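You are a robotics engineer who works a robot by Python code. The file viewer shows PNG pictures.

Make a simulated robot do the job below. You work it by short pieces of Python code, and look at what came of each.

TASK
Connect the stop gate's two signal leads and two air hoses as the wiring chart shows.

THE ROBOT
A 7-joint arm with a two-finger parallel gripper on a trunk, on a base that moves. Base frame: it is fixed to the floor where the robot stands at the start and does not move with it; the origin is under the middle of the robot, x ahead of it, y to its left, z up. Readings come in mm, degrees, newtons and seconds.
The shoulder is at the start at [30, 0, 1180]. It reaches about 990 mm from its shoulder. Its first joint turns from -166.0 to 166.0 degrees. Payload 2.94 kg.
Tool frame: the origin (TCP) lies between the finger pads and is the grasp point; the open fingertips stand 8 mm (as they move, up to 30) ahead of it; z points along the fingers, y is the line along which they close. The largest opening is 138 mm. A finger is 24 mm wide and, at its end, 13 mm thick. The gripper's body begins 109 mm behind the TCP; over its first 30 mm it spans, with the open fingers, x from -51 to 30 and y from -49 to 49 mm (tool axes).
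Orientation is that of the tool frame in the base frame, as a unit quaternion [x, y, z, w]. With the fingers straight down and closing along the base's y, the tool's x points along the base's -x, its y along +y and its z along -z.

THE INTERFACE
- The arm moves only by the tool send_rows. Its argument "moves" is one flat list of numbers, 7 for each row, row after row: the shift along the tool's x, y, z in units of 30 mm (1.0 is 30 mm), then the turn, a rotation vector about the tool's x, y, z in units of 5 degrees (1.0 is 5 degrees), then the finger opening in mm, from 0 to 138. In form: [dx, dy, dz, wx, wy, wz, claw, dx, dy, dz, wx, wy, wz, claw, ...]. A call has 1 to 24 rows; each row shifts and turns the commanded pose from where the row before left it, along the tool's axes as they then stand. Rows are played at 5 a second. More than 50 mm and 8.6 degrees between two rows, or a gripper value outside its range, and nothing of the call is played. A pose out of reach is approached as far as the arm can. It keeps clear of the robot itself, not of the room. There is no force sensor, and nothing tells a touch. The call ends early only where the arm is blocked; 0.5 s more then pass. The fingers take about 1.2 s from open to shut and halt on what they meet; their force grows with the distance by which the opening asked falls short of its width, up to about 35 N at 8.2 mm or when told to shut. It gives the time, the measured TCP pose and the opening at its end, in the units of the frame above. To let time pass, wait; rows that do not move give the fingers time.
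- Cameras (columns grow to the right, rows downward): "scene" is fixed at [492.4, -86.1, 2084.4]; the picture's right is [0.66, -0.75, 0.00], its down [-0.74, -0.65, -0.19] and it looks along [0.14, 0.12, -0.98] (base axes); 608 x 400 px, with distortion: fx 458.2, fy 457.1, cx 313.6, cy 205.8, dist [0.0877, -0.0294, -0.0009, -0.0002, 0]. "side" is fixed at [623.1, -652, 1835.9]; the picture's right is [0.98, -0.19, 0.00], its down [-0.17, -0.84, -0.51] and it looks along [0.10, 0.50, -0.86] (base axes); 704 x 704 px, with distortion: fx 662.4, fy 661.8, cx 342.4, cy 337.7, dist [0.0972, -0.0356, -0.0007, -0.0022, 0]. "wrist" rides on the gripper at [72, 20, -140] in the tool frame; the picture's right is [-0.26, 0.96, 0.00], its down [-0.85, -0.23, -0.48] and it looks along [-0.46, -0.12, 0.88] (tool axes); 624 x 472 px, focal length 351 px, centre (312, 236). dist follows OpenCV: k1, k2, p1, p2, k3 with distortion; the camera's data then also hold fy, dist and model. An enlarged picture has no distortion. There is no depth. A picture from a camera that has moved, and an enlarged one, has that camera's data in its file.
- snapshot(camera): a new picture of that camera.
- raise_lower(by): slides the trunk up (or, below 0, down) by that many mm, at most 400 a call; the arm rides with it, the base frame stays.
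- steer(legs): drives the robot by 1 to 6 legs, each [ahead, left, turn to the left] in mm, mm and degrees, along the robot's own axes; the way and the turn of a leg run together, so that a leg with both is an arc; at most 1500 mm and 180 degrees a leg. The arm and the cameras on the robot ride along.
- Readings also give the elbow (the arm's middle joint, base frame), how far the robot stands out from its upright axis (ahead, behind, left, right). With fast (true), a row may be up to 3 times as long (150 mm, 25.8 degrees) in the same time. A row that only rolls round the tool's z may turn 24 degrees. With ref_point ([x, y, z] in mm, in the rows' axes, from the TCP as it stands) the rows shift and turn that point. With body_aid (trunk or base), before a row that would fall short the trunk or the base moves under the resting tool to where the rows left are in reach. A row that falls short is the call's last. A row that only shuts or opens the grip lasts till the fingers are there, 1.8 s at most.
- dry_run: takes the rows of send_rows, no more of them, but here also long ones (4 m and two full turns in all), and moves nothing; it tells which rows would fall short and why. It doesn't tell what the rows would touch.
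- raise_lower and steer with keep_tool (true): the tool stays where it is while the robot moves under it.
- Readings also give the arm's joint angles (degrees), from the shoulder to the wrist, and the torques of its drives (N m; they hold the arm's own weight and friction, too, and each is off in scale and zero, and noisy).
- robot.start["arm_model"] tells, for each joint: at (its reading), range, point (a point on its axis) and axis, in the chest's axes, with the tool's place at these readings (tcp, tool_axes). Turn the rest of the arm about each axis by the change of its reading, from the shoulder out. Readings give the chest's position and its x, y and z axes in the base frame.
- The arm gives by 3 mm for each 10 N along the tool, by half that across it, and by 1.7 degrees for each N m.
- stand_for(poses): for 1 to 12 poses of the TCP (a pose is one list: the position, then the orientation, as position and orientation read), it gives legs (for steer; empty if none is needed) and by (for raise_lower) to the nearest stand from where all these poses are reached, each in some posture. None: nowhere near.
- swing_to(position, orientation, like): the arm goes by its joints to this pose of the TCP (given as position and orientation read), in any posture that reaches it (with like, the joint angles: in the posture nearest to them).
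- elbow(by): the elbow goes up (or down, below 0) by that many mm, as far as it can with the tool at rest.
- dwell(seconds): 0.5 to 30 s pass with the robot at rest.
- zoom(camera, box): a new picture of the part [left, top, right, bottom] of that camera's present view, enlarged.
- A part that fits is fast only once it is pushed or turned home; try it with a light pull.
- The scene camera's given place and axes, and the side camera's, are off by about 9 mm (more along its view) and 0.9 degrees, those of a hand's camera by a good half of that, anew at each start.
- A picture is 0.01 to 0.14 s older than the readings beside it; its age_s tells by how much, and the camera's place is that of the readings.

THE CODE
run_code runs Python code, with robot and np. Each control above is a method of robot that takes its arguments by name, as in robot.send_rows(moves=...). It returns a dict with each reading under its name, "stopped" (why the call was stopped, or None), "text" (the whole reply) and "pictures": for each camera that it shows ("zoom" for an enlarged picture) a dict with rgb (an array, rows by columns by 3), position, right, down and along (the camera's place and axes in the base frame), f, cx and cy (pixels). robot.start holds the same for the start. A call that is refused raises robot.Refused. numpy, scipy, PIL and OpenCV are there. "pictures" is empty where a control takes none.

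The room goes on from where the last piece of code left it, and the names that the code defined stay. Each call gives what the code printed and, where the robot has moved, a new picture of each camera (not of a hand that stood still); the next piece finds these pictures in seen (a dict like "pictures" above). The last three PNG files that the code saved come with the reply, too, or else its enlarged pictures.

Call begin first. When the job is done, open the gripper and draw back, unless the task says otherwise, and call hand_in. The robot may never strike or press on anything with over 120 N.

Request:
begin()

```text
The code runs in /workdir/runs/start0.
clock: 0.0
position: [399.4, -174.0, 1234.6]
orientation: [0.0, 1.0, -0.001, -0.001]
gripper_width: 137.9
joint angles: [54.1, 4.2, 30.6, 96.9, -2.2, 79.5, -23.2]
joint torques: [-0.09, -6.26, 0.67, -6.97, 0.0, 0.0, 0.0]
elbow: [76.1, -35.3, 1534.0]
trunk travel left (down, up): [-400.0, 54.0]
robot x, y, heading: [4.2, -2.3, 0.0]
stands out: [449.0, 283.0, 283.0, 283.0]
chest position: [-1.0, 0.2, 1180.2]
chest axes: [[1.0, 0.0, 0.0], [0.0, 1.0, 0.0], [0.0, 0.0, 1.0]]
at 0 s; pictures: scene, wrist, side
```

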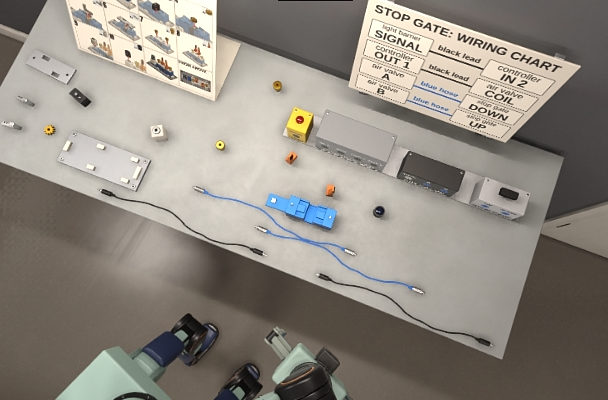

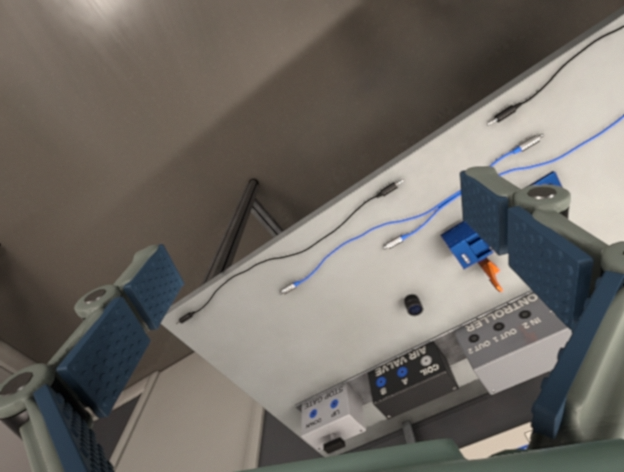

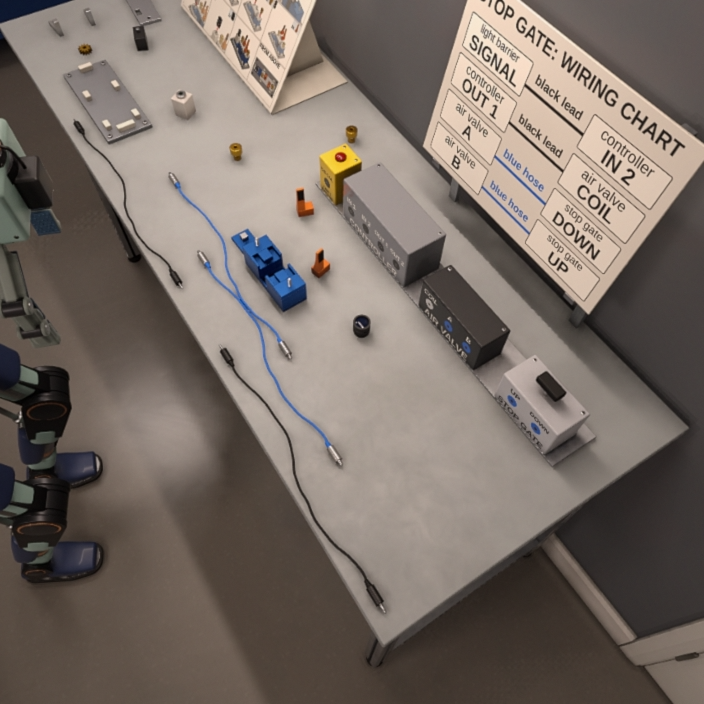

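```python
print(robot.start.keys())
print(robot.start['arm_model'])
for k,v in robot.start['pictures'].items():
    print(k,{a:b for a,b in v.items() if a!='rgb'})
robot.zoom(camera='side',box=[410,0,704,330])
robot.zoom(camera='side',box=[300,130,480,310])
robot.zoom(camera='side',box=[410,270,610,470])
```

```text
dict_keys(['stopped', 'text', 'clock', 'position', 'orientation', 'gripper_width', 'joint angles', 'joint torques', 'elbow', 'trunk travel left (down, up)', 'robot x, y, heading', 'stands out', 'chest position', 'chest axes', 'pictures', 'arm_model'])
{'at': [54.1, 4.2, 30.6, 96.91, -2.18, 79.47, -23.16], 'range': [[-164.0, 164.0], [-84.0, 118.0], [-147.0, 147.0], [2.0, 147.0], [-164.0, 164.0], [-115.0, 115.0], [-172.0, 172.0]], 'point': [[30.0, 0.0, -140.0], [30.0, 0.0, 0.0], [34.7, -6.4, 107.7], [76.8, -34.9, 356.9], [183.3, -81.9, 370.0], [398.4, -174.0, 326.6], [398.4, -174.0, 256.6]], 'axis': [[0.0, 0.0, -1.0], [0.81, 0.5864, 0.0], [0.043, -0.0593, 0.9973], [0.3995, 0.916, 0.0373], [0.9039, -0.3868, -0.1826], [0.3934, 0.9193, -0.0001], [0.0, -0.0001, -1.0]], 'slides': [False, False, False, False, False, False, False], 'tcp': [398.4, -174.0, 54.6], 'tool_axes': [[-1.0, 0.0002, 0.0], [0.0002, 1.0, -0.0001], [0.0, -0.0001, -1.0]]}
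scene {'position': array([ 492.4,  -86.1, 2084.4]), 'right': array([ 0.6608, -0.7506,  0.    ]), 'down': array([-0.7372, -0.6489, -0.1883]), 'along': array([ 0.1414,  0.1244, -0.9821]), 'f': 458.2, 'cx': 313.6, 'cy': 205.8, 'fy': 457.1, 'dist': array([ 0.0877, -0.0294, -0.0009, -0.0002,  0.    ]), 'model': 'radial', 'age_s': 0.094}
wrist {'position': array([ 325.8, -153.7, 1373.2]), 'right': array([2.624e-01, 9.649e-01, 7.000e-04]), 'down': array([ 0.8493, -0.2313,  0.4746]), 'along': array([ 0.4581, -0.1239, -0.8803]), 'f': 350.9, 'cx': 312.0, 'cy': 236.0, 'age_s': 0.022}
side {'position': array([ 623.1, -652. , 1835.9]), 'right': array([ 0.9814, -0.1918,  0.    ]), 'down': array([-0.165 , -0.8444, -0.5096]), 'along': array([ 0.0977,  0.5001, -0.8604]), 'f': 662.4, 'cx': 342.4, 'cy': 337.7, 'fy': 661.8, 'dist': array([ 0.0972, -0.0356, -0.0007, -0.0022,  0.    ]), 'model': 'radial', 'age_s': 0.077}
at 0 s; pictures: 002_zoom.png, 003_zoom.png, 004_zoom.png
```

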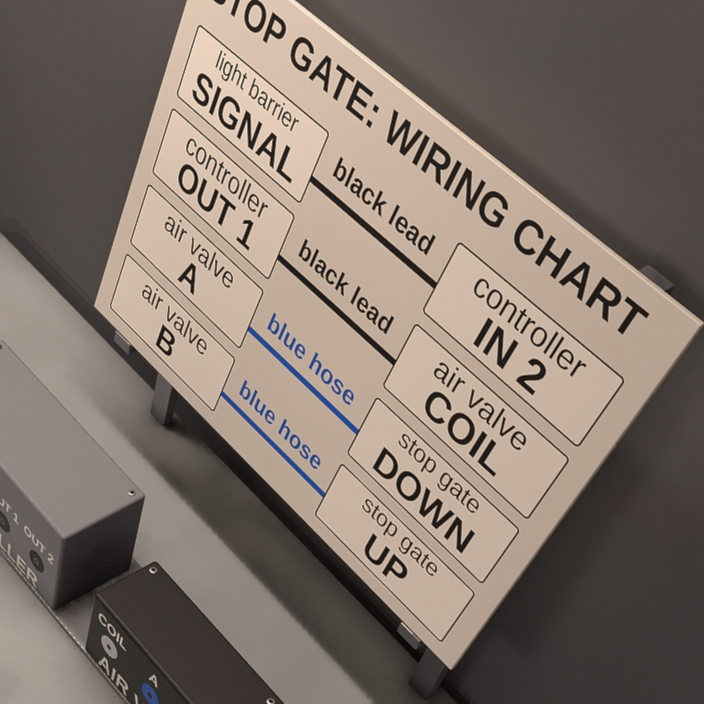

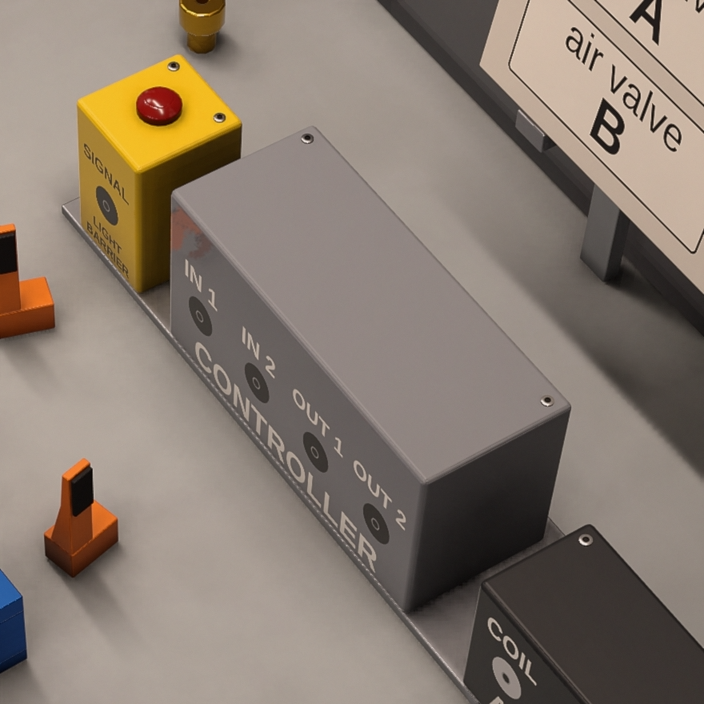

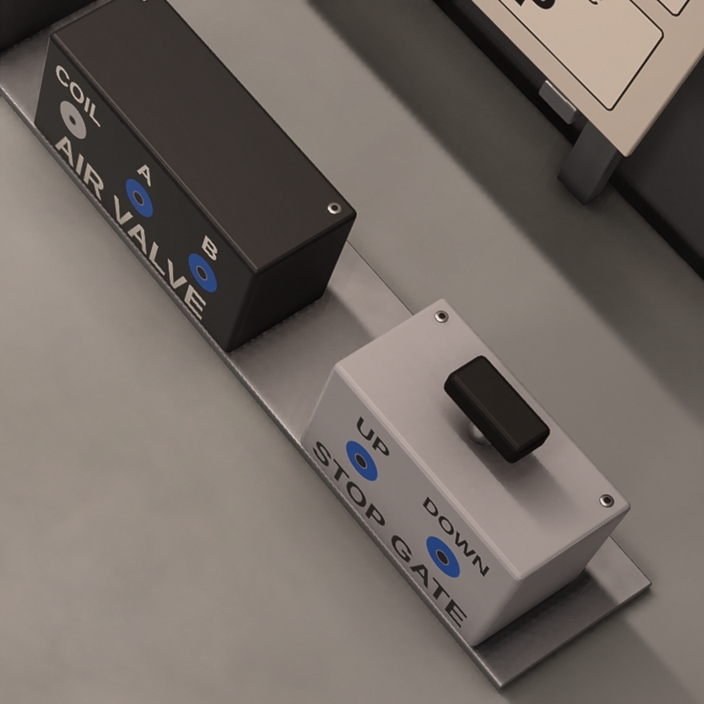

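```python
robot.zoom(camera='side',box=[150,160,330,380])
robot.zoom(camera='side',box=[260,420,460,640])
robot.zoom(camera='scene',box=[240,90,540,370])
```

```text
at 0 s; pictures: 005_zoom.png, 006_zoom.png, 007_zoom.png
```

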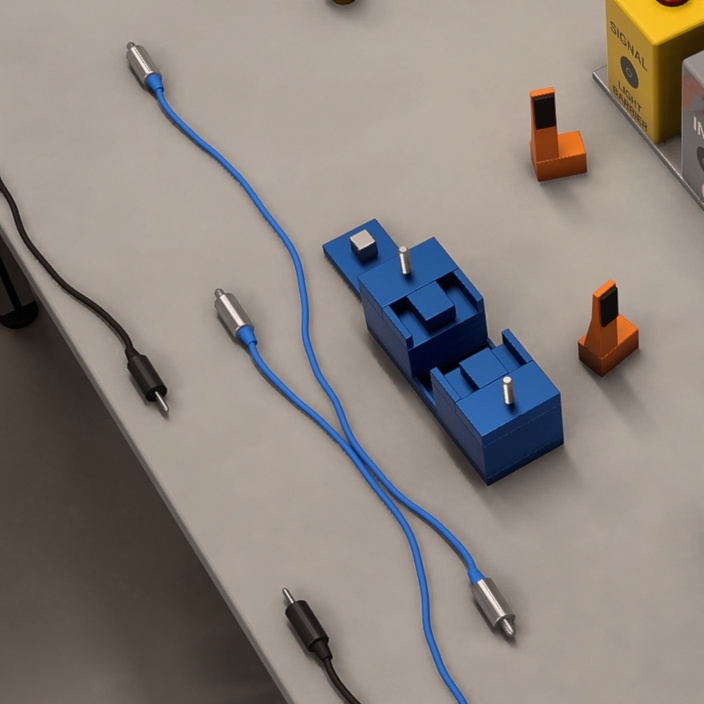

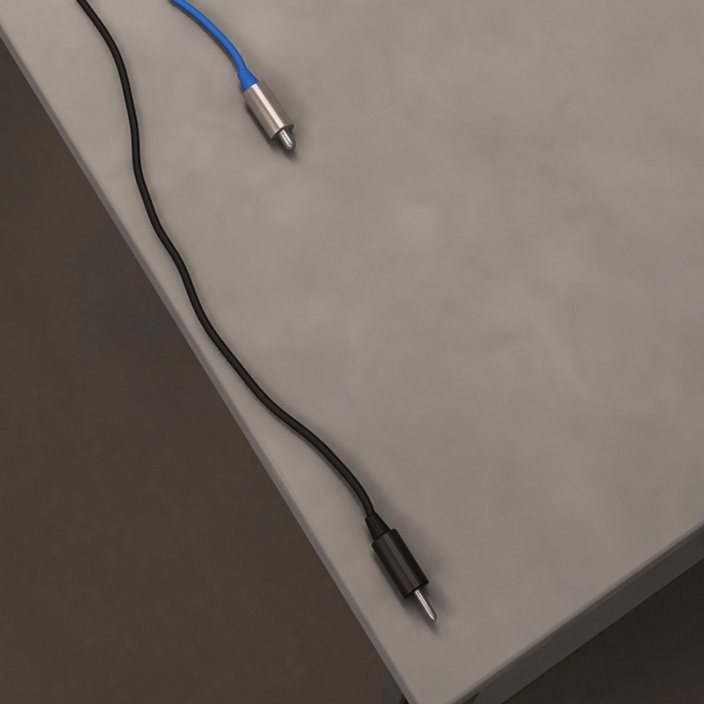

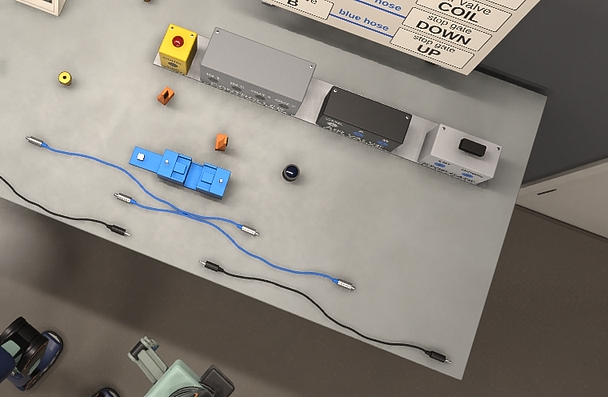

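```python
import cv2, os
from PIL import Image, ImageDraw
from scipy.spatial.transform import Rotation as Rot
from scipy.optimize import least_squares
np.set_printoptions(precision=2,suppress=True,linewidth=160)
def camR(p): 
    M=np.array([p['right'],p['down'],p['along']]).T
    u,s,vt=np.linalg.svd(M); return u@vt
def ray(p,uv):
    fx=p['f'];fy=p.get('fy',fx)
    if 'dist' in p and p['dist'] is not None:
        K=np.array([[fx,0,p['cx']],[0,fy,p['cy']],[0,0,1.]])
        n=cv2.undistortPoints(np.array([[uv]],float),K,np.array(p['dist'],float))[0,0]
    else: n=[(uv[0]-p['cx'])/fx,(uv[1]-p['cy'])/fy]
    d=camR(p)@np.array([n[0],n[1],1.]); return np.array(p['position'],float),d/np.linalg.norm(d)
def proj(p,X):
    X=np.atleast_2d(np.array(X,float)); c=(X-p['position'])@camR(p)
    fx=p['f'];fy=p.get('fy',fx)
    K=np.array([[fx,0,p['cx']],[0,fy,p['cy']],[0,0,1.]])
    d=np.array(p['dist'],float) if p.get('dist') is not None else np.zeros(5)
    return cv2.projectPoints(c,np.zeros(3),np.zeros(3),K,d)[0][:,0]
def tri(obs):
    A=np.zeros((3,3));b=np.zeros(3);rs=[ray(p,uv) for p,uv in obs]
    for o,d in rs:
        M=np.eye(3)-np.outer(d,d);A+=M;b+=M@o
    X=np.linalg.solve(A,b)
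    return X,[round(float(np.linalg.norm(np.cross(X-o,d))),2) for o,d in rs]
def onz(p,uv,z):
    o,d=ray(p,uv); return o+d*(z-o[2])/d[2]
S0=robot.start['pictures']
pts={'corner_front':((502,358),(386,645)),'corner_back':((564,157),(689,428)),
'blkR_far':((484,342),(376,597)),'blkR_near':((324,277),(227,356)),
'blkL_near':((257,252),(175,278)),'blkL_far':((107,192),(79,127)),
'blueL1':((199,189),(173,180)),'blueL2':((261,230),(203,258)),'blueR1':((349,252),(285,349)),'blueR2':((417,290),(335,455)),
'red':((299.5,119),(341,157)),'knob':((379,211),(362,322)),'gate':((509,194),(551,386)),
'or1':((291,158),(301,190)),'or2':((330,188),(321,250)),'UP':((482,204.5),(512.5,401)),'DOWN':((504,213),(536,428))}
for k,(a,b) in pts.items():
    print(k,*tri([(S0['scene'],a),(S0['side'],b)]))
```

```text
corner_front [ 698.96 -557.65  820.48] [4.41, 4.41]
corner_back [1220.6  -351.17  867.21] [5.3, 5.3]
blkR_far [ 698.29 -496.96  830.25] [4.12, 4.12]
blkR_near [539.84 -78.93 854.94] [3.34, 3.34]
blkL_near [468.83  97.99 858.12] [6.04, 6.04]
blkL_far [317.75 502.53 870.54] [13.63, 13.63]
blueL1 [487.42 329.47 866.29] [10.19, 10.19]
blueL2 [520.81 129.83 862.59] [4.5, 4.5]
blueR1 [635.73 -85.16 855.78] [1.41, 1.41]
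blueR2 [ 682.05 -284.23  844.9 ] [1.21, 1.21]
red [797.7  234.11 959.99] [4.14, 4.14]
knob [769.87 -73.78 882.46] [0.1, 0.1]
gate [ 997.91 -286.06  967.38] [4.71, 4.71]
or1 [712.1  185.96 940.88] [1.04, 1.04]
or2 [724.03  60.52 921.35] [0.5, 0.5]
UP [ 965.86 -265.33  885.87] [4.76, 4.76]
DOWN [ 981.05 -319.48  897.28] [5.36, 5.36]
at 0 s; pictures: none, as the robot has not moved
```

```python
for cam,ps in (('scene',[(502,358),(250,260),(0,161),(564,157)]),('side',[(386,645),(0,40),(689,428)])):
    P=[onz(S0[cam],p,855) for p in ps]
    print(cam,np.array(P))
    e=P[-2]-P[0]; print(np.degrees(np.arctan2(-e[0],e[1])))
def topview(p,z,th=21,ar=(-850,500),dr=(350,1050),s=1.0):
    t=np.radians(th);n=np.array([np.cos(t),np.sin(t),0]);u=np.array([-np.sin(t),np.cos(t),0])
    A,D=np.meshgrid(np.arange(ar[1],ar[0],-1/s),np.arange(dr[1],dr[0],-1/s))
    X=A[...,None]*u+D[...,None]*n+np.array([0,0,z])
    uv=proj(p,X.reshape(-1,3)).reshape(A.shape+(2,)).astype(np.float32)
    return cv2.remap(p['rgb'],uv[...,0],uv[...,1],cv2.INTER_CUBIC)
Image.fromarray(topview(S0['side'],855)).save('t1.png')
Image.fromarray(topview(S0['scene'],855)).save('t2.png')
```

```text
scene [[ 689.05 -545.36  855.  ]
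 [ 446.76   99.41  855.  ]
 [ 203.74  784.07  855.  ]
 [1221.69 -352.97  855.  ]]
20.054560604682546
side [[ 700.59 -560.1   855.  ]
 [ 134.74  821.45  855.  ]
 [1234.45 -346.78  855.  ]]
22.272860579290885
at 0 s; pictures: t1.png, t2.png
```

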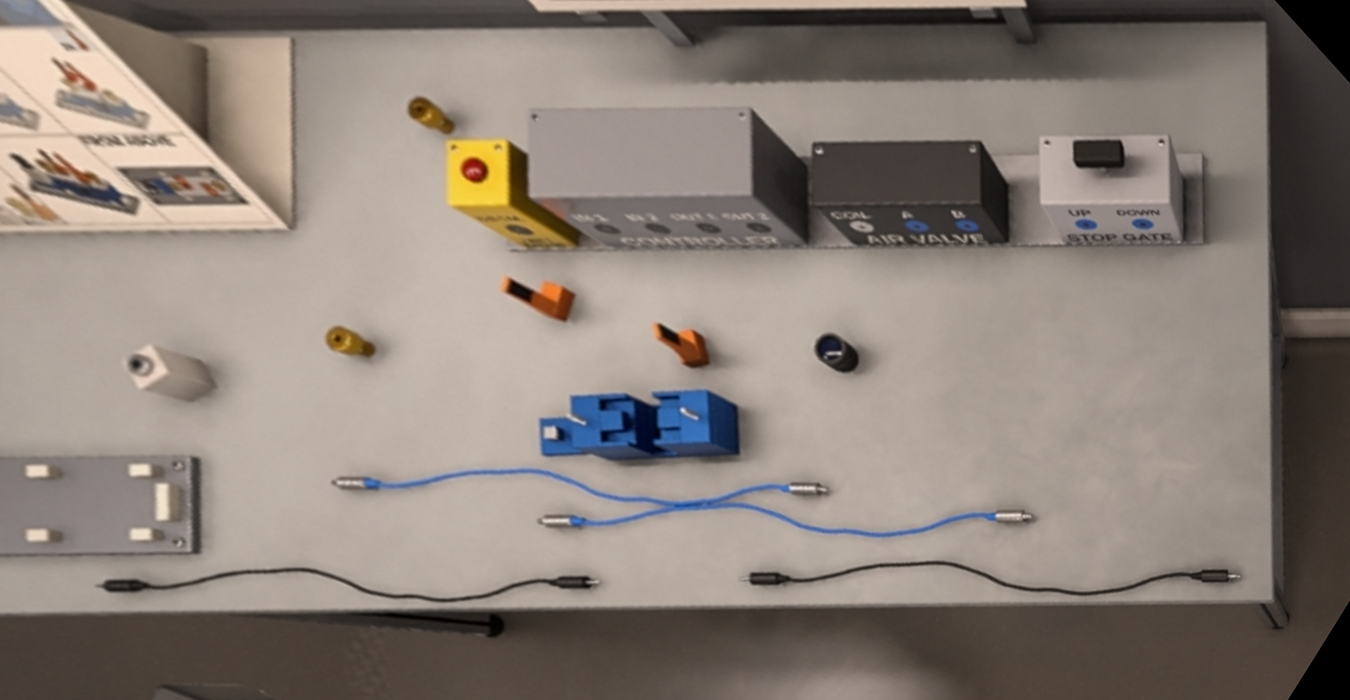

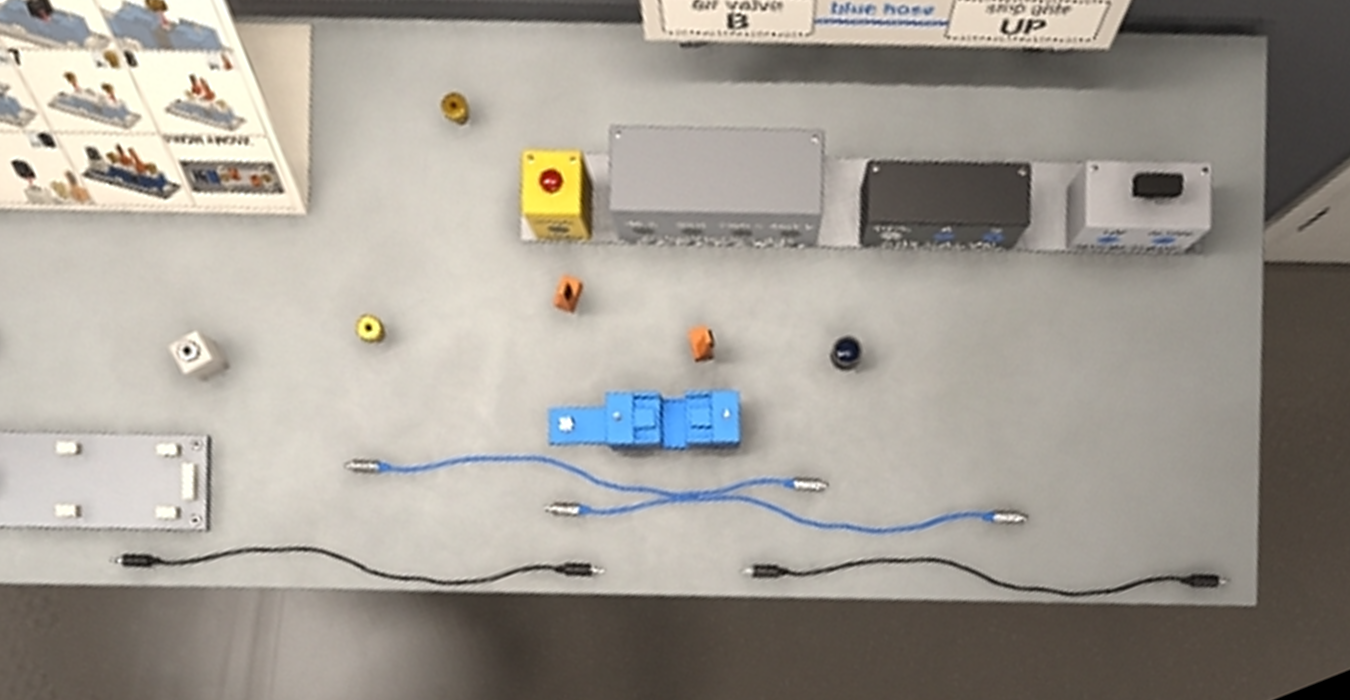

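```python
TH=np.radians(21.0)
RT=Rot.from_euler('z',TH).as_matrix()   # table frame -> base ; table coords (d,a,z)
def T(X): return np.array(X,float)@RT
def B(X): return np.array(X,float)@RT.T
last=robot.start
def st(r=None):
    r=r or last
    p=T(r['position']);R=RT.T@Rot.from_quat(r['orientation']).as_matrix()
    return p,R
def show(r=None):
    r=r or last
    p,R=st(r)
    print('t',r['clock'],'tcp',p,'x',R[:,0].round(3),'z',R[:,2].round(3),'w',r['gripper_width'],'J',r['joint angles'],'base',T(list(r['robot x, y, heading'][:2])+[0])[:2],r['robot x, y, heading'][2],'trunk',r['trunk travel left (down, up)'],'stop',r['stopped'])
last=robot.steer(legs=[[0,0,21],[70,-300,0]])
print(last['text']);show()
```

```text
clock: 4.4
position: [607.8, -276.2, 1233.5]
orientation: [-0.181, 0.983, 0.0, 0.0]
gripper_width: 137.9
joint angles: [54.1, 4.2, 30.6, 96.9, -2.2, 79.5, -23.2]
joint torques: [-0.29, -6.36, 0.55, -6.74, -0.09, -0.09, 0.03]
elbow: [258.9, -262.8, 1536.3]
trunk travel left (down, up): [-400.0, 54.0]
robot x, y, heading: [173.4, -257.1, 21.0]
stands out: [449.0, 283.0, 283.0, 283.0]
chest position: [174.0, -253.9, 1179.2]
chest axes: [[0.934, 0.3573, 0.0002], [-0.3573, 0.934, -0.0002], [-0.0002, 0.0002, 1.0]]
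t 4.4 tcp [ 468.45 -475.67 1233.5 ] x [-1.  0.  0.] z [ 0.  0. -1.] w 137.9 J [54.1, 4.2, 30.6, 96.9, -2.2, 79.5, -23.2] base [  69.75 -302.16] 21.0 trunk [-400.0, 54.0] stop None
at 4 s; pictures: scene, wrist, side
```

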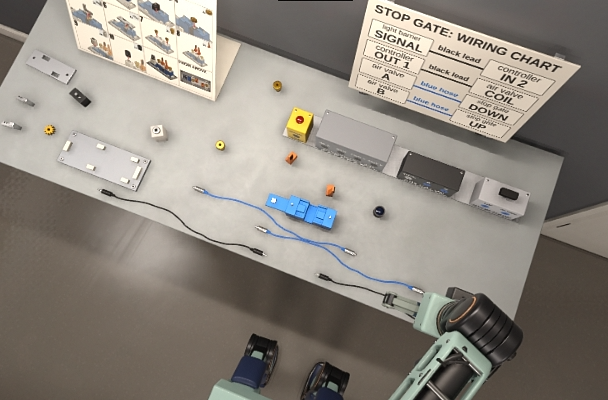

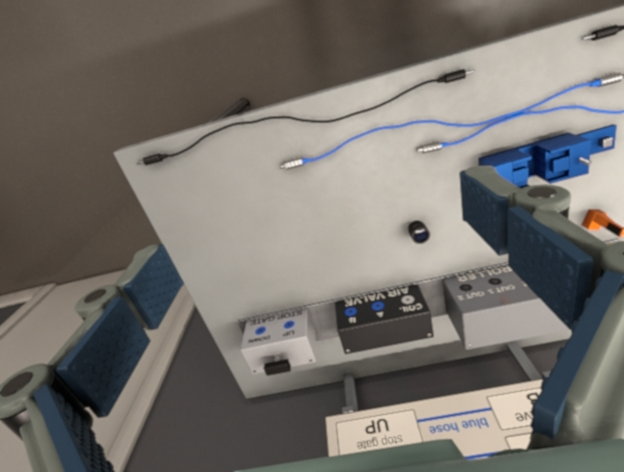

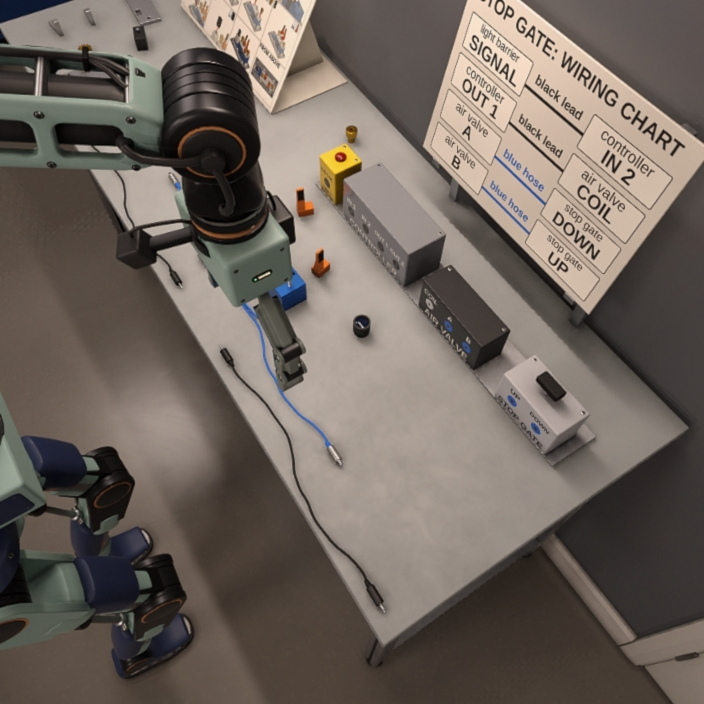

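```python
R0=np.diag([-1.,1,-1])
def ori(yaw=0,tilt=0,roll=0):
    return Rot.from_euler('z',yaw,degrees=True).as_matrix()@Rot.from_euler('x',roll,degrees=True).as_matrix()@Rot.from_euler('y',-tilt,degrees=True).as_matrix()@R0
grip=138.
def mkrows(p0,Ra,wps,step=30,ang=6):
    rows=[]
    for p1,Rb in wps:
        p1=np.array(p1,float)
        rv=Rot.from_matrix(Ra.T@Rb).as_rotvec()
        n=int(max(1,np.ceil(np.linalg.norm(p1-p0)/step),np.ceil(np.degrees(np.linalg.norm(rv))/ang)))
        for i in range(n):
            Ri=Ra@Rot.from_rotvec(rv*i/n).as_matrix()
            rows.append(list(Ri.T@(p1-p0)/n/30)+list(np.degrees(rv)/n/5)+[grip])
        p0,Ra=p1,Rb
    return rows
cmd=None
def play(rows,**kw):
    global last,cmd
    for i in range(0,len(rows),24):
        last=robot.send_rows(moves=[float(x) for r in rows[i:i+24] for x in r],**kw)
        if last['stopped']:
            print('STOPPED',last['text']);cmd=None;return False
    return True
def go(*wps,step=30,ang=6,dry=False,quiet=False,**kw):
    global cmd
    p0,Ra=cmd if cmd is not None else st()
    w=[];Rl=Ra
    for p,R in wps:
        Rl=Rl if R is None else R; w.append((np.array(p,float),Rl))
    rows=mkrows(p0,Ra,w,step,ang)
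    if dry:
        rows=mkrows(p0,Ra,w,200,30)
        print(robot.dry_run(moves=[float(x) for r in rows for x in r])['text']);return
    ok=play(rows,**kw)
    if ok: cmd=w[-1]
    if not quiet: show()
    return ok
views={}
def keep(name,box=None):
    r=robot.snapshot(camera='wrist') if box is None else robot.zoom(camera='wrist',box=box)
    p=r['pictures']['wrist' if box is None else 'zoom']
    views[name]=dict(p=p,r={k:v for k,v in last.items() if k!='pictures'},cmd=cmd)
    return p
go(([620,-560,1060],ori(0,10)),dry=True)
go(([620,-560,1060],ori(0,10)))
print(last['text'],last['pictures'].keys())
p=keep('v1')
print({a:b for a,b in p.items() if a!='rgb'})
```

```text
every row is in reach
t 6.6 tcp [ 621.13 -558.16 1061.  ] x [-0.99 -0.   -0.17] z [ 0.17  0.01 -0.99] w 137.9 J [46.7, 33.9, 25.9, 87.4, -11.9, 53.2, -19.5] base [  69.77 -302.39] 21.0 trunk [-400.0, 54.0] stop None
clock: 6.6
position: [779.9, -298.5, 1061.0]
orientation: [-0.182, 0.98, 0.018, 0.083]
gripper_width: 137.9
joint angles: [46.7, 33.9, 25.9, 87.4, -11.9, 53.2, -19.5]
joint torques: [-0.25, -11.9, 2.3, -6.18, 0.01, -0.29, 0.05]
elbow: [411.2, -327.5, 1462.5]
joints allow a turn about the tool's z of: [240.0, -180.0]
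trunk travel left (down, up): [-400.0, 54.0]
robot x, y, heading: [173.5, -257.3, 21.0]
stands out: [580.0, 283.0, 283.0, 351.0]
chest position: [174.2, -254.2, 1179.2]
chest axes: [[0.934, 0.3573, 0.0001], [-0.3573, 0.934, -0.0002], [-0.0002, 0.0001, 1.0]] dict_keys([])
{'position': array([ 683.7, -316. , 1186.9]), 'right': array([-0.11,  0.99,  0.05]), 'down': array([0.79, 0.05, 0.61]), 'along': array([ 0.61,  0.1 , -0.79]), 'f': 350.9, 'cx': 312.0, 'cy': 236.0, 'age_s': 0.023}
at 7 s; pictures: scene, wrist, side
```

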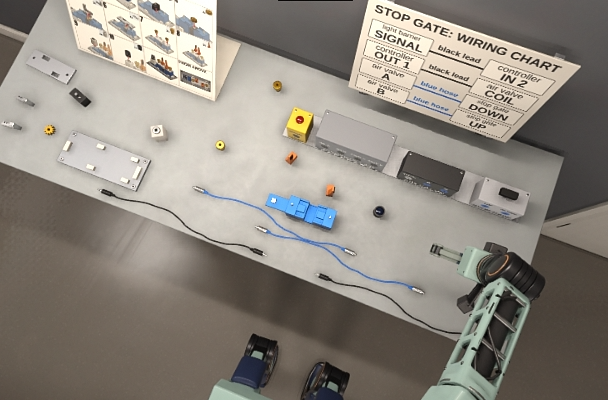

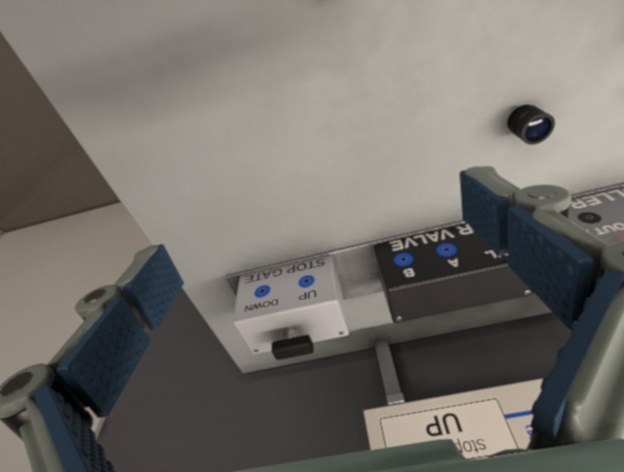

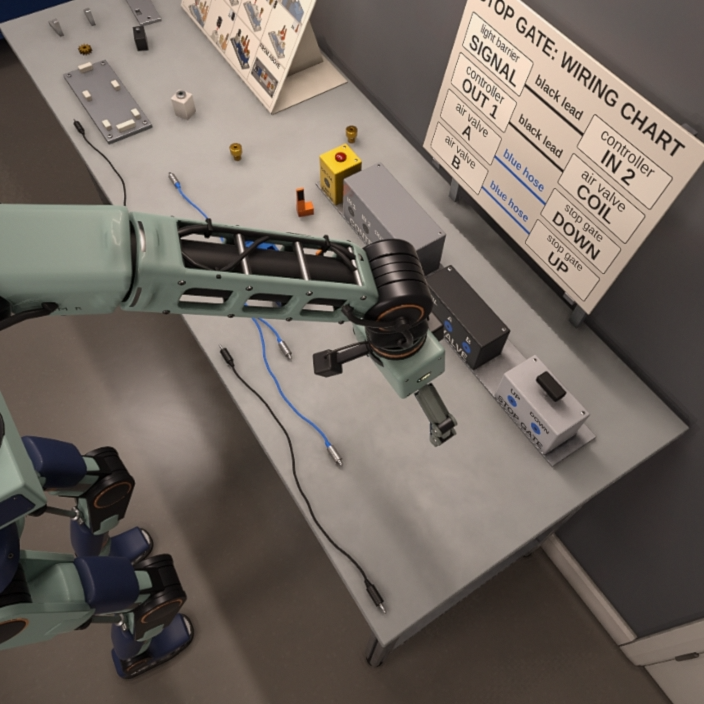

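```python
go(([720,-560,960],ori(0,15)))
p=keep('v2')
Xb,_=tri([(views['v1']['p'],(306.5,281.5)),(S0['side'],(512.5,401))])
uv=proj(p,Xb)[0];print(T(Xb),uv)
z=keep('z',[uv[0]-60,uv[1]-45,uv[0]+60,uv[1]+45])
print(z['rgb'].shape,{a:b for a,b in z.items() if a!='rgb'})
```

```text
t 8.0 tcp [ 719.21 -559.08  961.4 ] x [-0.97 -0.   -0.26] z [ 0.26  0.   -0.97] w 137.9 J [39.2, 51.6, 23.7, 74.0, -16.8, 44.3, -15.5] base [  69.77 -302.39] 21.0 trunk [-400.0, 54.0] stop None
[ 796.74 -603.11  912.87] [273.63 279.01]
(472, 624, 3) {'position': array([ 766.2, -283.8, 1077.8]), 'right': array([-0.11,  0.99,  0.07]), 'down': array([0.73, 0.03, 0.68]), 'along': array([ 0.67,  0.13, -0.73]), 'f': 1824.7, 'cx': 511.7, 'cy': 12.4, 'age_s': 0.024}
at 8 s; pictures: scene, wrist, side, 016_zoom.png
```

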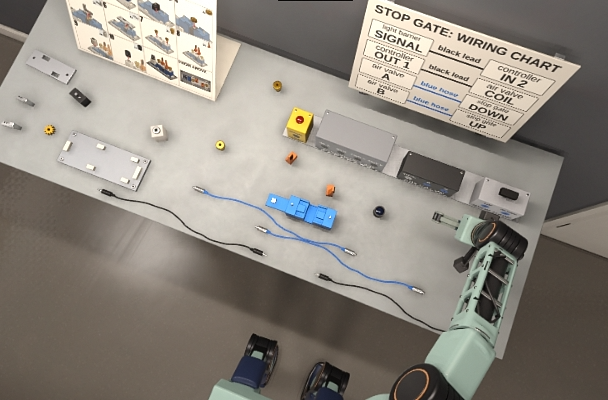

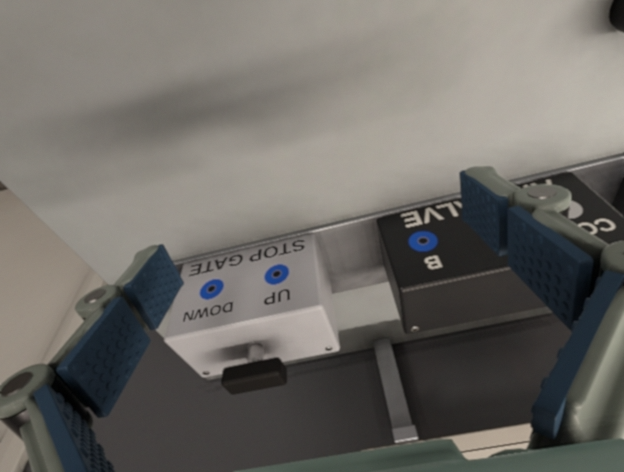

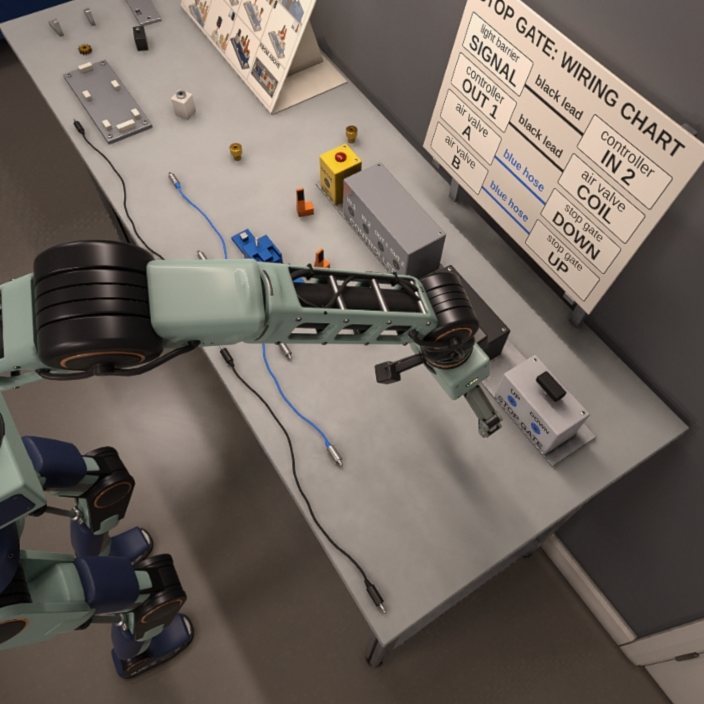

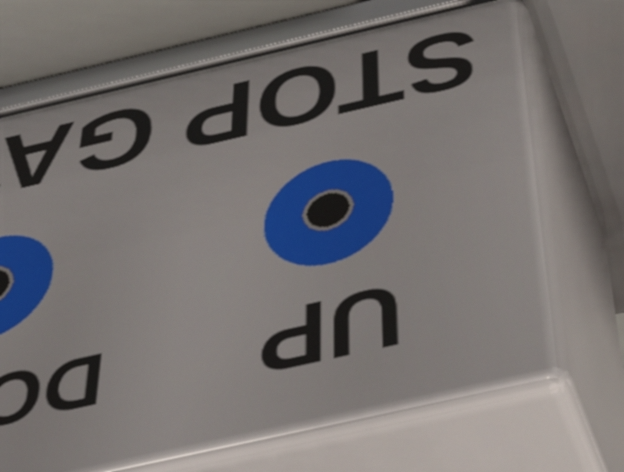

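```python
def zbox(uv,h=52,W=624,H=472):
    w=h;hh=h*H/W
    x=min(max(uv[0],w),W-w);y=min(max(uv[1],hh),H-hh)
    return [x-w,y-hh,x+w,y+hh]
def backplane(p,uvs,d0):
    # intersect pixel rays with plane depth=d0 in table frame
    uvs=np.array(uvs,float)
    n=np.c_[(uvs[:,0]-p['cx'])/p['f'],(uvs[:,1]-p['cy'])/p['f'],np.ones(len(uvs))]
    D=T(n@camR(p).T);o=T(p['position'])
    return o+D*((d0-o[0])/D[:,0])[:,None]
def fitcirc(Q):
    A=np.c_[2*Q,np.ones(len(Q))];s=np.linalg.lstsq(A,(Q**2).sum(1),rcond=None)[0]
    r=np.sqrt(s[2]+s[0]**2+s[1]**2);return s[:2],r,np.std(np.linalg.norm(Q-s[:2],axis=1)-r)
def bluering(z,X):
    im=cv2.GaussianBlur(z['rgb'].astype(np.float32),(0,0),1)
    m=((im[...,2]-im[...,0])/(im[...,2]+im[...,0]+10)>0.3).astype(np.uint8)
    cs,_=cv2.findContours(m,cv2.RETR_EXTERNAL,cv2.CHAIN_APPROX_NONE)
    best=None
    for c in cs:
        if len(c)<60: continue
        Q=backplane(z,c[:,0],X[0]);cc,r,e=fitcirc(Q[:,1:])
        dd=np.linalg.norm(cc-X[1:])
        if e<0.35 and 7<r<14 and dd<20 and (best is None or dd<best[0]): best=(dd,cc,r,e)
    if best is None: return None
    uv=proj(z,B([X[0],*best[1]]))[0]
    return np.array([(uv[0]-z['cx'])/z['f'],(uv[1]-z['cy'])/z['f']]),best[2],best[3]
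p1,p2=views['v1']['p'],views['v2']['p']
SK={'UP':T(tri([(p1,(306.5,281.5)),(p2,(276.5,274))])[0]),'DOWN':T(tri([(p1,(262.5,291)),(p2,(211.5,288.5))])[0]),'B':T(tri([(p1,(403,260)),(p2,(423,241))])[0])}
SK['A']=SK['B']+[0,50,0]
print(SK)
OBS=[]
def survey(name,keys=('UP','DOWN','A','B')):
    p=keep(name);o={}
    for k in keys:
        uv=proj(p,B(SK[k]))[0]
        if not(15<uv[0]<609 and 15<uv[1]<440): continue
        z=robot.zoom(camera='wrist',box=zbox(uv))['pictures']['zoom']
        r=bluering(z,SK[k])
        if r is not None: o[k]=r[0]; print(' ',k,r[0].round(4),round(r[1],2),round(r[2],2),end=';')
    print()
    views[name]['obs']=o
survey('v2')
Image.fromarray(views['v2']['p']['rgb']).save('a.png')
```

```text
{'UP': array([ 828.57, -611.98,  878.83]), 'DOWN': array([ 820.94, -666.49,  885.66]), 'B': array([ 791.22, -497.49,  915.42]), 'A': array([ 791.22, -447.49,  915.42])}
  UP [-0.1   0.11] 10.83 0.06;  DOWN [-0.29  0.15] 10.5 0.09;  B [0.32 0.01] 9.13 0.04;
at 8 s; pictures: a.png
```

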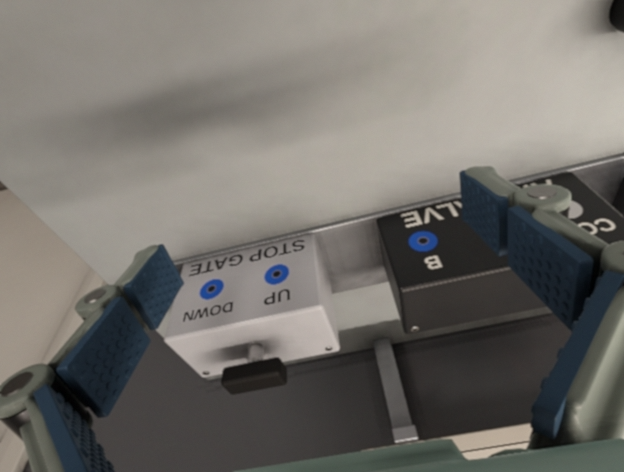

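```python
for k,uv in (('UP',(276.5,274)),('DOWN',(211.5,288.5)),('B',(423,241))):
    SK[k]=backplane(p2,[uv],806)[0]
SK['A']=SK['B']+[0,50,0];print(SK)
poses=[([700,-640,980],ori(35,15)),([720,-620,1000],ori(60,10)),([720,-480,980],ori(-20,20)),([720,-480,1000],ori(-55,10)),
       ([700,-520,950],ori(0,45)),([720,-560,1010],ori(0,-5)),([700,-520,990],ori(10,20,20)),([700,-580,990],ori(-10,20,-20))]
for i,(pp,R) in enumerate(poses):
    r=robot.dry_run(moves=[float(x) for r in mkrows(*cmd,[(np.array(pp,float),R)],200,30) for x in r])['text']
    if 'every row' not in r: print(i,r);continue
    if not go((pp,R)): break
    survey('c%d'%i)
```

```text
{'UP': array([ 806.  , -604.06,  900.2 ]), 'DOWN': array([ 806.  , -657.18,  899.79]), 'B': array([ 806.  , -493.22,  900.77]), 'A': array([ 806.  , -443.22,  900.77])}
t 9.6 tcp [ 697.96 -640.68  980.4 ] x [-0.79 -0.55 -0.26] z [ 0.21  0.15 -0.97] w 137.9 J [50.2, 62.0, 35.4, 54.1, -18.8, 64.2, -60.7] base [  69.77 -302.39] 21.0 trunk [-400.0, 54.0] stop None
  UP [-0.04  0.09] 9.65 0.07;  DOWN [-0.22  0.06] 9.73 0.08;  A [0.4  0.18] 9.83 0.06;  B [0.28 0.15] 9.84 0.06;
t 11.1 tcp [ 719.62 -618.57 1001.2 ] x [-0.49 -0.85 -0.18] z [ 0.09  0.15 -0.98] w 137.9 J [40.5, 69.4, 36.3, 32.6, -23.9, 82.1, -83.1] base [  69.77 -302.39] 21.0 trunk [-400.0, 54.0] stop None
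  UP [-0.2  -0.02] 9.45 0.1;  DOWN [-0.37 -0.13] 9.57 0.11;  A [0.15 0.23] 9.42 0.12;  B [0.06 0.16] 9.56 0.09;
t 14.3 tcp [ 720.91 -478.75  981.5 ] x [-0.88  0.32 -0.34] z [ 0.32 -0.12 -0.94] w 137.9 J [23.1, 41.1, 11.2, 88.8, -16.9, 31.7, 17.1] base [  69.77 -302.39] 21.0 trunk [-400.0, 54.0] stop None
  UP [-0.2   0.12] 9.75 0.07;  DOWN [-0.32  0.18] 9.76 0.09;  A [ 0.27 -0.12] 10.02 0.06;  B [ 0.11 -0.04] 10.07 0.06;
t 16.1 tcp [ 719.72 -478.51  999.5 ] x [-0.56  0.81 -0.17] z [ 0.09 -0.15 -0.98] w 137.9 J [14.6, 46.5, 2.6, 71.6, -10.7, 55.2, 47.9] base [  69.77 -302.39] 21.0 trunk [-400.0, 54.0] stop None
  UP [0.1  0.15] 9.4 0.14;  DOWN [0.04 0.25] 9.22 0.21;  A [ 0.37 -0.28] 9.87 0.07;  B [ 0.27 -0.12] 9.98 0.1;
t 18.7 tcp [ 700.1  -517.89  951.9 ] x [-0.71  0.   -0.71] z [ 0.71 -0.   -0.71] w 137.9 J [47.7, 43.4, 24.6, 110.2, -38.1, -12.0, 5.0] base [  69.77 -302.39] 21.0 trunk [-400.0, 54.0] stop None
  UP [-0.26 -0.01] 9.91 0.04;  A [ 0.3  -0.15] 10.0 0.04;  B [ 0.13 -0.1 ] 10.06 0.04;
t 20.9 tcp [ 718.35 -557.99 1010.2 ] x [-1.    0.    0.09] z [-0.09 -0.   -1.  ] w 137.9 J [32.0, 68.5, 38.2, 33.1, -36.2, 89.6, -12.1] base [  69.77 -302.39] 21.0 trunk [-400.0, 54.0] stop None
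  UP [-0.07  0.15] 9.56 0.09;  DOWN [-0.23  0.18] 9.59 0.12;  B [0.3  0.06] 9.88 0.07;
t 22.5 tcp [ 700.03 -517.54  990.  ] x [-0.94 -0.05 -0.32] z [ 0.28  0.37 -0.88] w 137.9 J [60.1, 62.7, 55.8, 72.1, -23.6, 57.3, -22.5] base [  69.77 -302.39] 21.0 trunk [-400.0, 54.0] stop None
  A [ 0.11 -0.02] 10.02 0.06;  B [-0.02  0.03] 10.02 0.06;
t 24.7 tcp [ 699.73 -578.59  990.9 ] x [-0.94  0.05 -0.32] z [ 0.28 -0.38 -0.88] w 137.9 J [32.7, 42.6, 20.6, 89.0, -52.8, 37.0, 26.2] base [  69.77 -302.39] 21.0 trunk [-400.0, 54.0] stop None
  UP [ 0.15 -0.01] 9.71 0.06;  DOWN [-0.01  0.01] 9.73 0.09;
at 25 s; pictures: scene, wrist, side, 075_zoom.png, 076_zoom.png, 077_zoom.png
```

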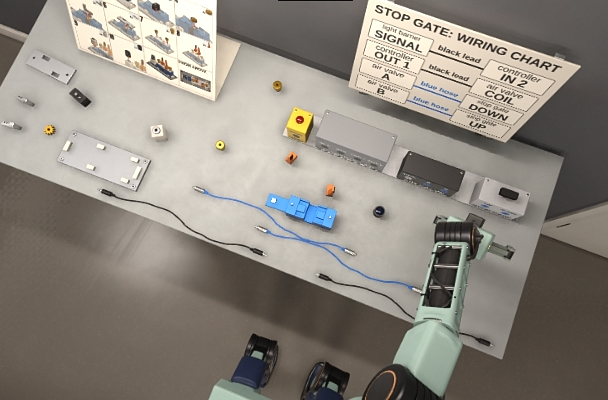

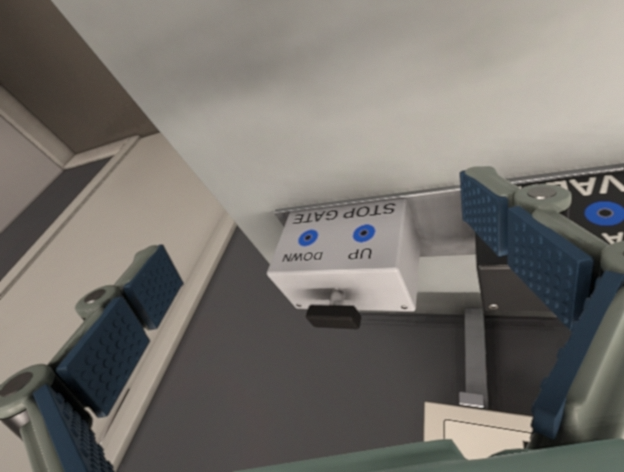

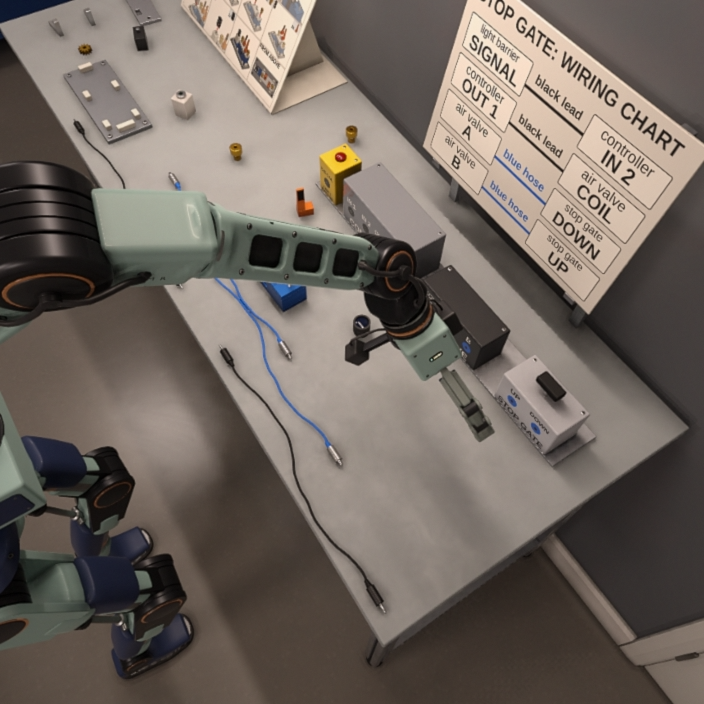

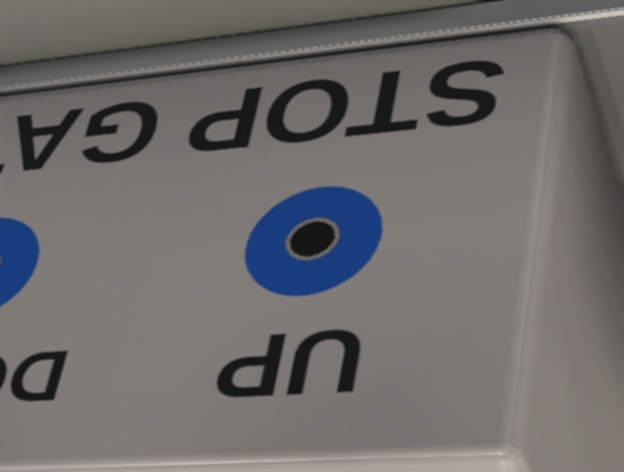

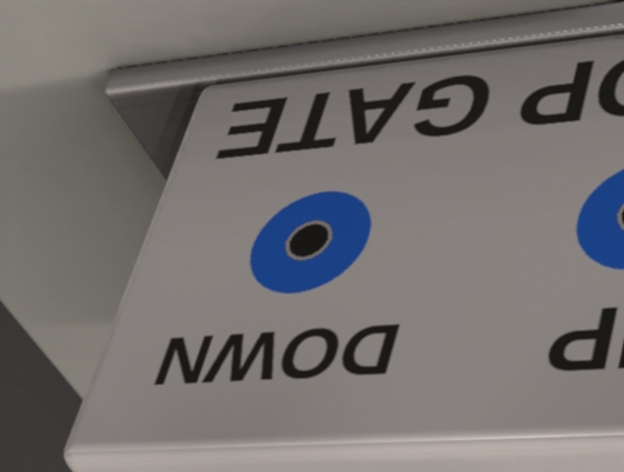

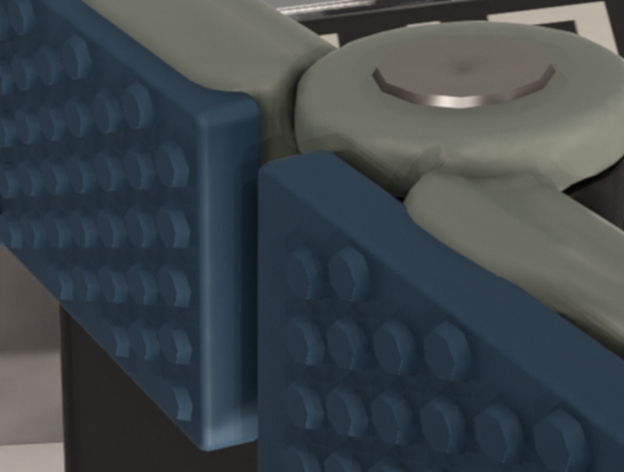

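```python
names=[n for n in views if views[n].get('obs')]
def campose(p): return T(p['position']),RT.T@camR(p)
rel=[]
for n in names:
    v=views[n];pt,Rt=st(v['r']);pc,Rc=campose(v['p'])
    rel.append((Rt.T@(pc-pt),Rt.T@Rc))
    print(n,rel[-1][0],Rot.from_matrix(rel[-1][1]).as_rotvec(degrees=True),'meas-cmd',pt-v['cmd'][0],Rot.from_matrix(Rt@v['cmd'][1].T).as_rotvec(degrees=True))
al=-np.array([72,20,-140.]);
Rn=Rot.from_matrix([r[1] for r in rel]).mean().as_matrix(); tn=np.array([72,20,-140.])
print(Rn.T.round(4))
def toolmeas(v):
    pt,Rt=st(v['r']);pc,Rc=campose(v['p'])
    R2=Rc@Rn.T;Rm=Rot.from_matrix([Rt,R2]).mean().as_matrix()
    return (pt+pc-Rm@tn)/2,Rm
def BA(names,keys,extra=False):
    M=[toolmeas(views[n]) for n in names]
    def unpack(x):
        return x[:6],x[6:6+3*len(keys)].reshape(-1,3),x[6+3*len(keys):].reshape(-1,6)
    def f(x):
        he,P,D=unpack(x);r=[he[:3]/4,he[3:]/0.5]
        Rh=Rn@Rot.from_rotvec(he[3:],degrees=True).as_matrix();th=tn+he[:3]
        for n,(p,R),d in zip(names,M,D):
            r+= [d[:3]/0.6,d[3:]/0.12]
            R=Rot.from_rotvec(d[3:],degrees=True).as_matrix()@R;p=p+d[:3]
            for k,o in views[n]['obs'].items():
                c=(R@Rh).T@(P[keys.index(k)]-p-R@th)
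                r.append((c[:2]/c[2]-o)/0.0004)
        return np.concatenate(r)
    x0=np.r_[np.zeros(6),np.concatenate([SK[k] for k in keys]),np.zeros(6*len(names))]
    s=least_squares(f,x0);he,P,D=unpack(s.x)
    sd=np.sqrt(np.diag(np.linalg.inv(s.jac.T@s.jac)))
    print('chi2',2*s.cost,'dof',len(s.fun)-len(x0));print('he',he,sd[:6]);print(dict(zip(keys,P)),sd[6:9]);print(D)
    return he,P,D
he,P,D=BA(names,['UP','DOWN','A','B'])
```

```text
v2 [  71.93   19.84 -139.7 ] [-20.06 -25.79 102.87] meas-cmd [-0.79  0.92  1.4 ] [0.01 0.04 0.15]
c0 [  71.31   20.77 -139.87] [-19.9  -26.   102.81] meas-cmd [-2.04 -0.68  0.4 ] [-0.03  0.02 -0.03]
c1 [  71.45   19.7  -141.09] [-19.66 -26.01 102.77] meas-cmd [-0.38  1.43  1.2 ] [ 0.   -0.21  0.02]
c2 [  72.29   18.84 -139.59] [-19.86 -26.02 102.73] meas-cmd [0.91 1.25 1.5 ] [ 0.07 -0.06 -0.17]
c3 [  71.13   20.91 -139.87] [-20.03 -25.91 102.67] meas-cmd [-0.28  1.49 -0.5 ] [-0.2   0.34 -0.47]
c4 [  74.2    21.1  -139.87] [-19.87 -25.96 102.73] meas-cmd [0.1  2.11 1.9 ] [-0.14 -0.07 -0.21]
c5 [  71.22   19.77 -141.04] [-19.82 -25.79 102.89] meas-cmd [-1.65  2.01  0.2 ] [-0.02 -0.1   0.  ]
c6 [  72.73   19.57 -139.52] [-19.86 -26.05 102.69] meas-cmd [0.03 2.46 0.  ] [-0.2  -0.18 -0.09]
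c7 [  71.26   20.01 -139.92] [-19.75 -26.21 102.73] meas-cmd [-0.27  1.41  0.9 ] [ 0.11 -0.08 -0.09]
[[-0.26  0.97 -0.  ]
 [-0.85 -0.23 -0.48]
 [-0.46 -0.12  0.88]]
chi2 15.440747512986963 dof 46
he [ 3.   -0.6   1.25 -0.02  0.53 -0.15] [1.24 1.17 1.16 0.13 0.19 0.21]
{'UP': array([ 808.12, -604.02,  894.03]), 'DOWN': array([ 808.19, -658.15,  894.05]), 'A': array([ 807.64, -442.42,  894.26]), 'B': array([ 807.8 , -490.56,  894.15])} [0.47 0.6  1.19]
[[-0.65  0.11 -0.37  0.02  0.05 -0.01]
 [ 0.28  0.48  0.68  0.03 -0.07  0.07]
 [-0.12 -0.19 -0.09 -0.04  0.01  0.01]
 [-0.24  0.44 -0.63  0.03  0.05  0.02]
 [-0.08 -0.16  0.45 -0.04 -0.02 -0.02]
 [ 0.22 -0.61 -0.35  0.    0.02 -0.06]
 [ 0.55  0.03 -0.05  0.04 -0.04 -0.03]
 [ 0.23  0.19  0.48  0.03 -0.05  0.01]
 [-0.19 -0.28 -0.13 -0.02  0.02 -0.01]]
at 25 s; pictures: none, as the robot has not moved
```

```python
SK.update(dict(zip(['UP','DOWN','A','B'],P)))
Rh=Rn@Rot.from_rotvec(he[3:],degrees=True).as_matrix();th=tn+he[:3]
def fix(p,r=None):
    # picture with corrected pose, in TABLE frame
    pt,Rt=toolmeas(dict(p=p,r=r or last))
    Rc=Rt@Rh;q=dict(p);q.update(position=pt+Rt@th,right=Rc[:,0],down=Rc[:,1],along=Rc[:,2],tool=(pt,Rt));return q
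def intool(p):
    q=dict(p);q.update(position=th.copy(),right=Rh[:,0],down=Rh[:,1],along=Rh[:,2]);return q
def snap(box=None):
    r=robot.snapshot(camera='wrist') if box is None else robot.zoom(camera='wrist',box=[float(b) for b in box])
    return fix(r['pictures']['wrist' if box is None else 'zoom'])
def zat(X,h=52):
    p=snap();return snap(zbox(proj(p,X)[0],h))
def save(p,name,marks=(),s=1,rot=False):
    im=Image.fromarray(p['rgb']);im=im.resize((im.width*s,im.height*s),Image.BICUBIC);d=ImageDraw.Draw(im)
    for X in marks:
        u,v=(proj(p,X)[0]+0.5)*s-0.5;d.line([u-5,v,u+5,v],fill='red');d.line([u,v-5,u,v+5],fill='red')
    if rot: im=im.rotate(180)
    im.save(name)
V={}
go(([680,-520,1040],ori(0,15)),([690,-260,1010],ori(0,15)))
V['s1']=snap();save(V['s1'],'a.png',s=2)
go(([690,-110,1010],ori(0,15)))
V['s2']=snap();save(V['s2'],'b.png',s=2)
go(([690,-150,1010],ori(40,15)))
V['s3']=snap();save(V['s3'],'c.png',s=2)
```

```text
t 27.8 tcp [ 691.5  -258.48 1010.9 ] x [-0.97  0.01 -0.26] z [ 0.26 -0.   -0.97] w 137.9 J [21.1, 38.2, 36.2, 94.8, -35.3, 42.6, 30.4] base [  69.77 -302.39] 21.0 trunk [-400.0, 54.0] stop None
t 29.2 tcp [ 690.48 -108.77 1009.4 ] x [-0.97  0.01 -0.26] z [ 0.26 -0.   -0.97] w 137.9 J [3.2, 42.6, 35.2, 86.9, -39.6, 48.3, 46.6] base [  69.77 -302.39] 21.0 trunk [-400.0, 54.0] stop None
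t 30.9 tcp [ 692.24 -148.54 1010.6 ] x [-0.74 -0.62 -0.26] z [ 0.2   0.17 -0.96] w 137.9 J [21.4, 47.2, 50.2, 88.7, -38.3, 47.9, -2.6] base [  69.77 -302.39] 21.0 trunk [-400.0, 54.0] stop None
at 31 s; pictures: scene, wrist, side, a.png, b.png, c.png
```

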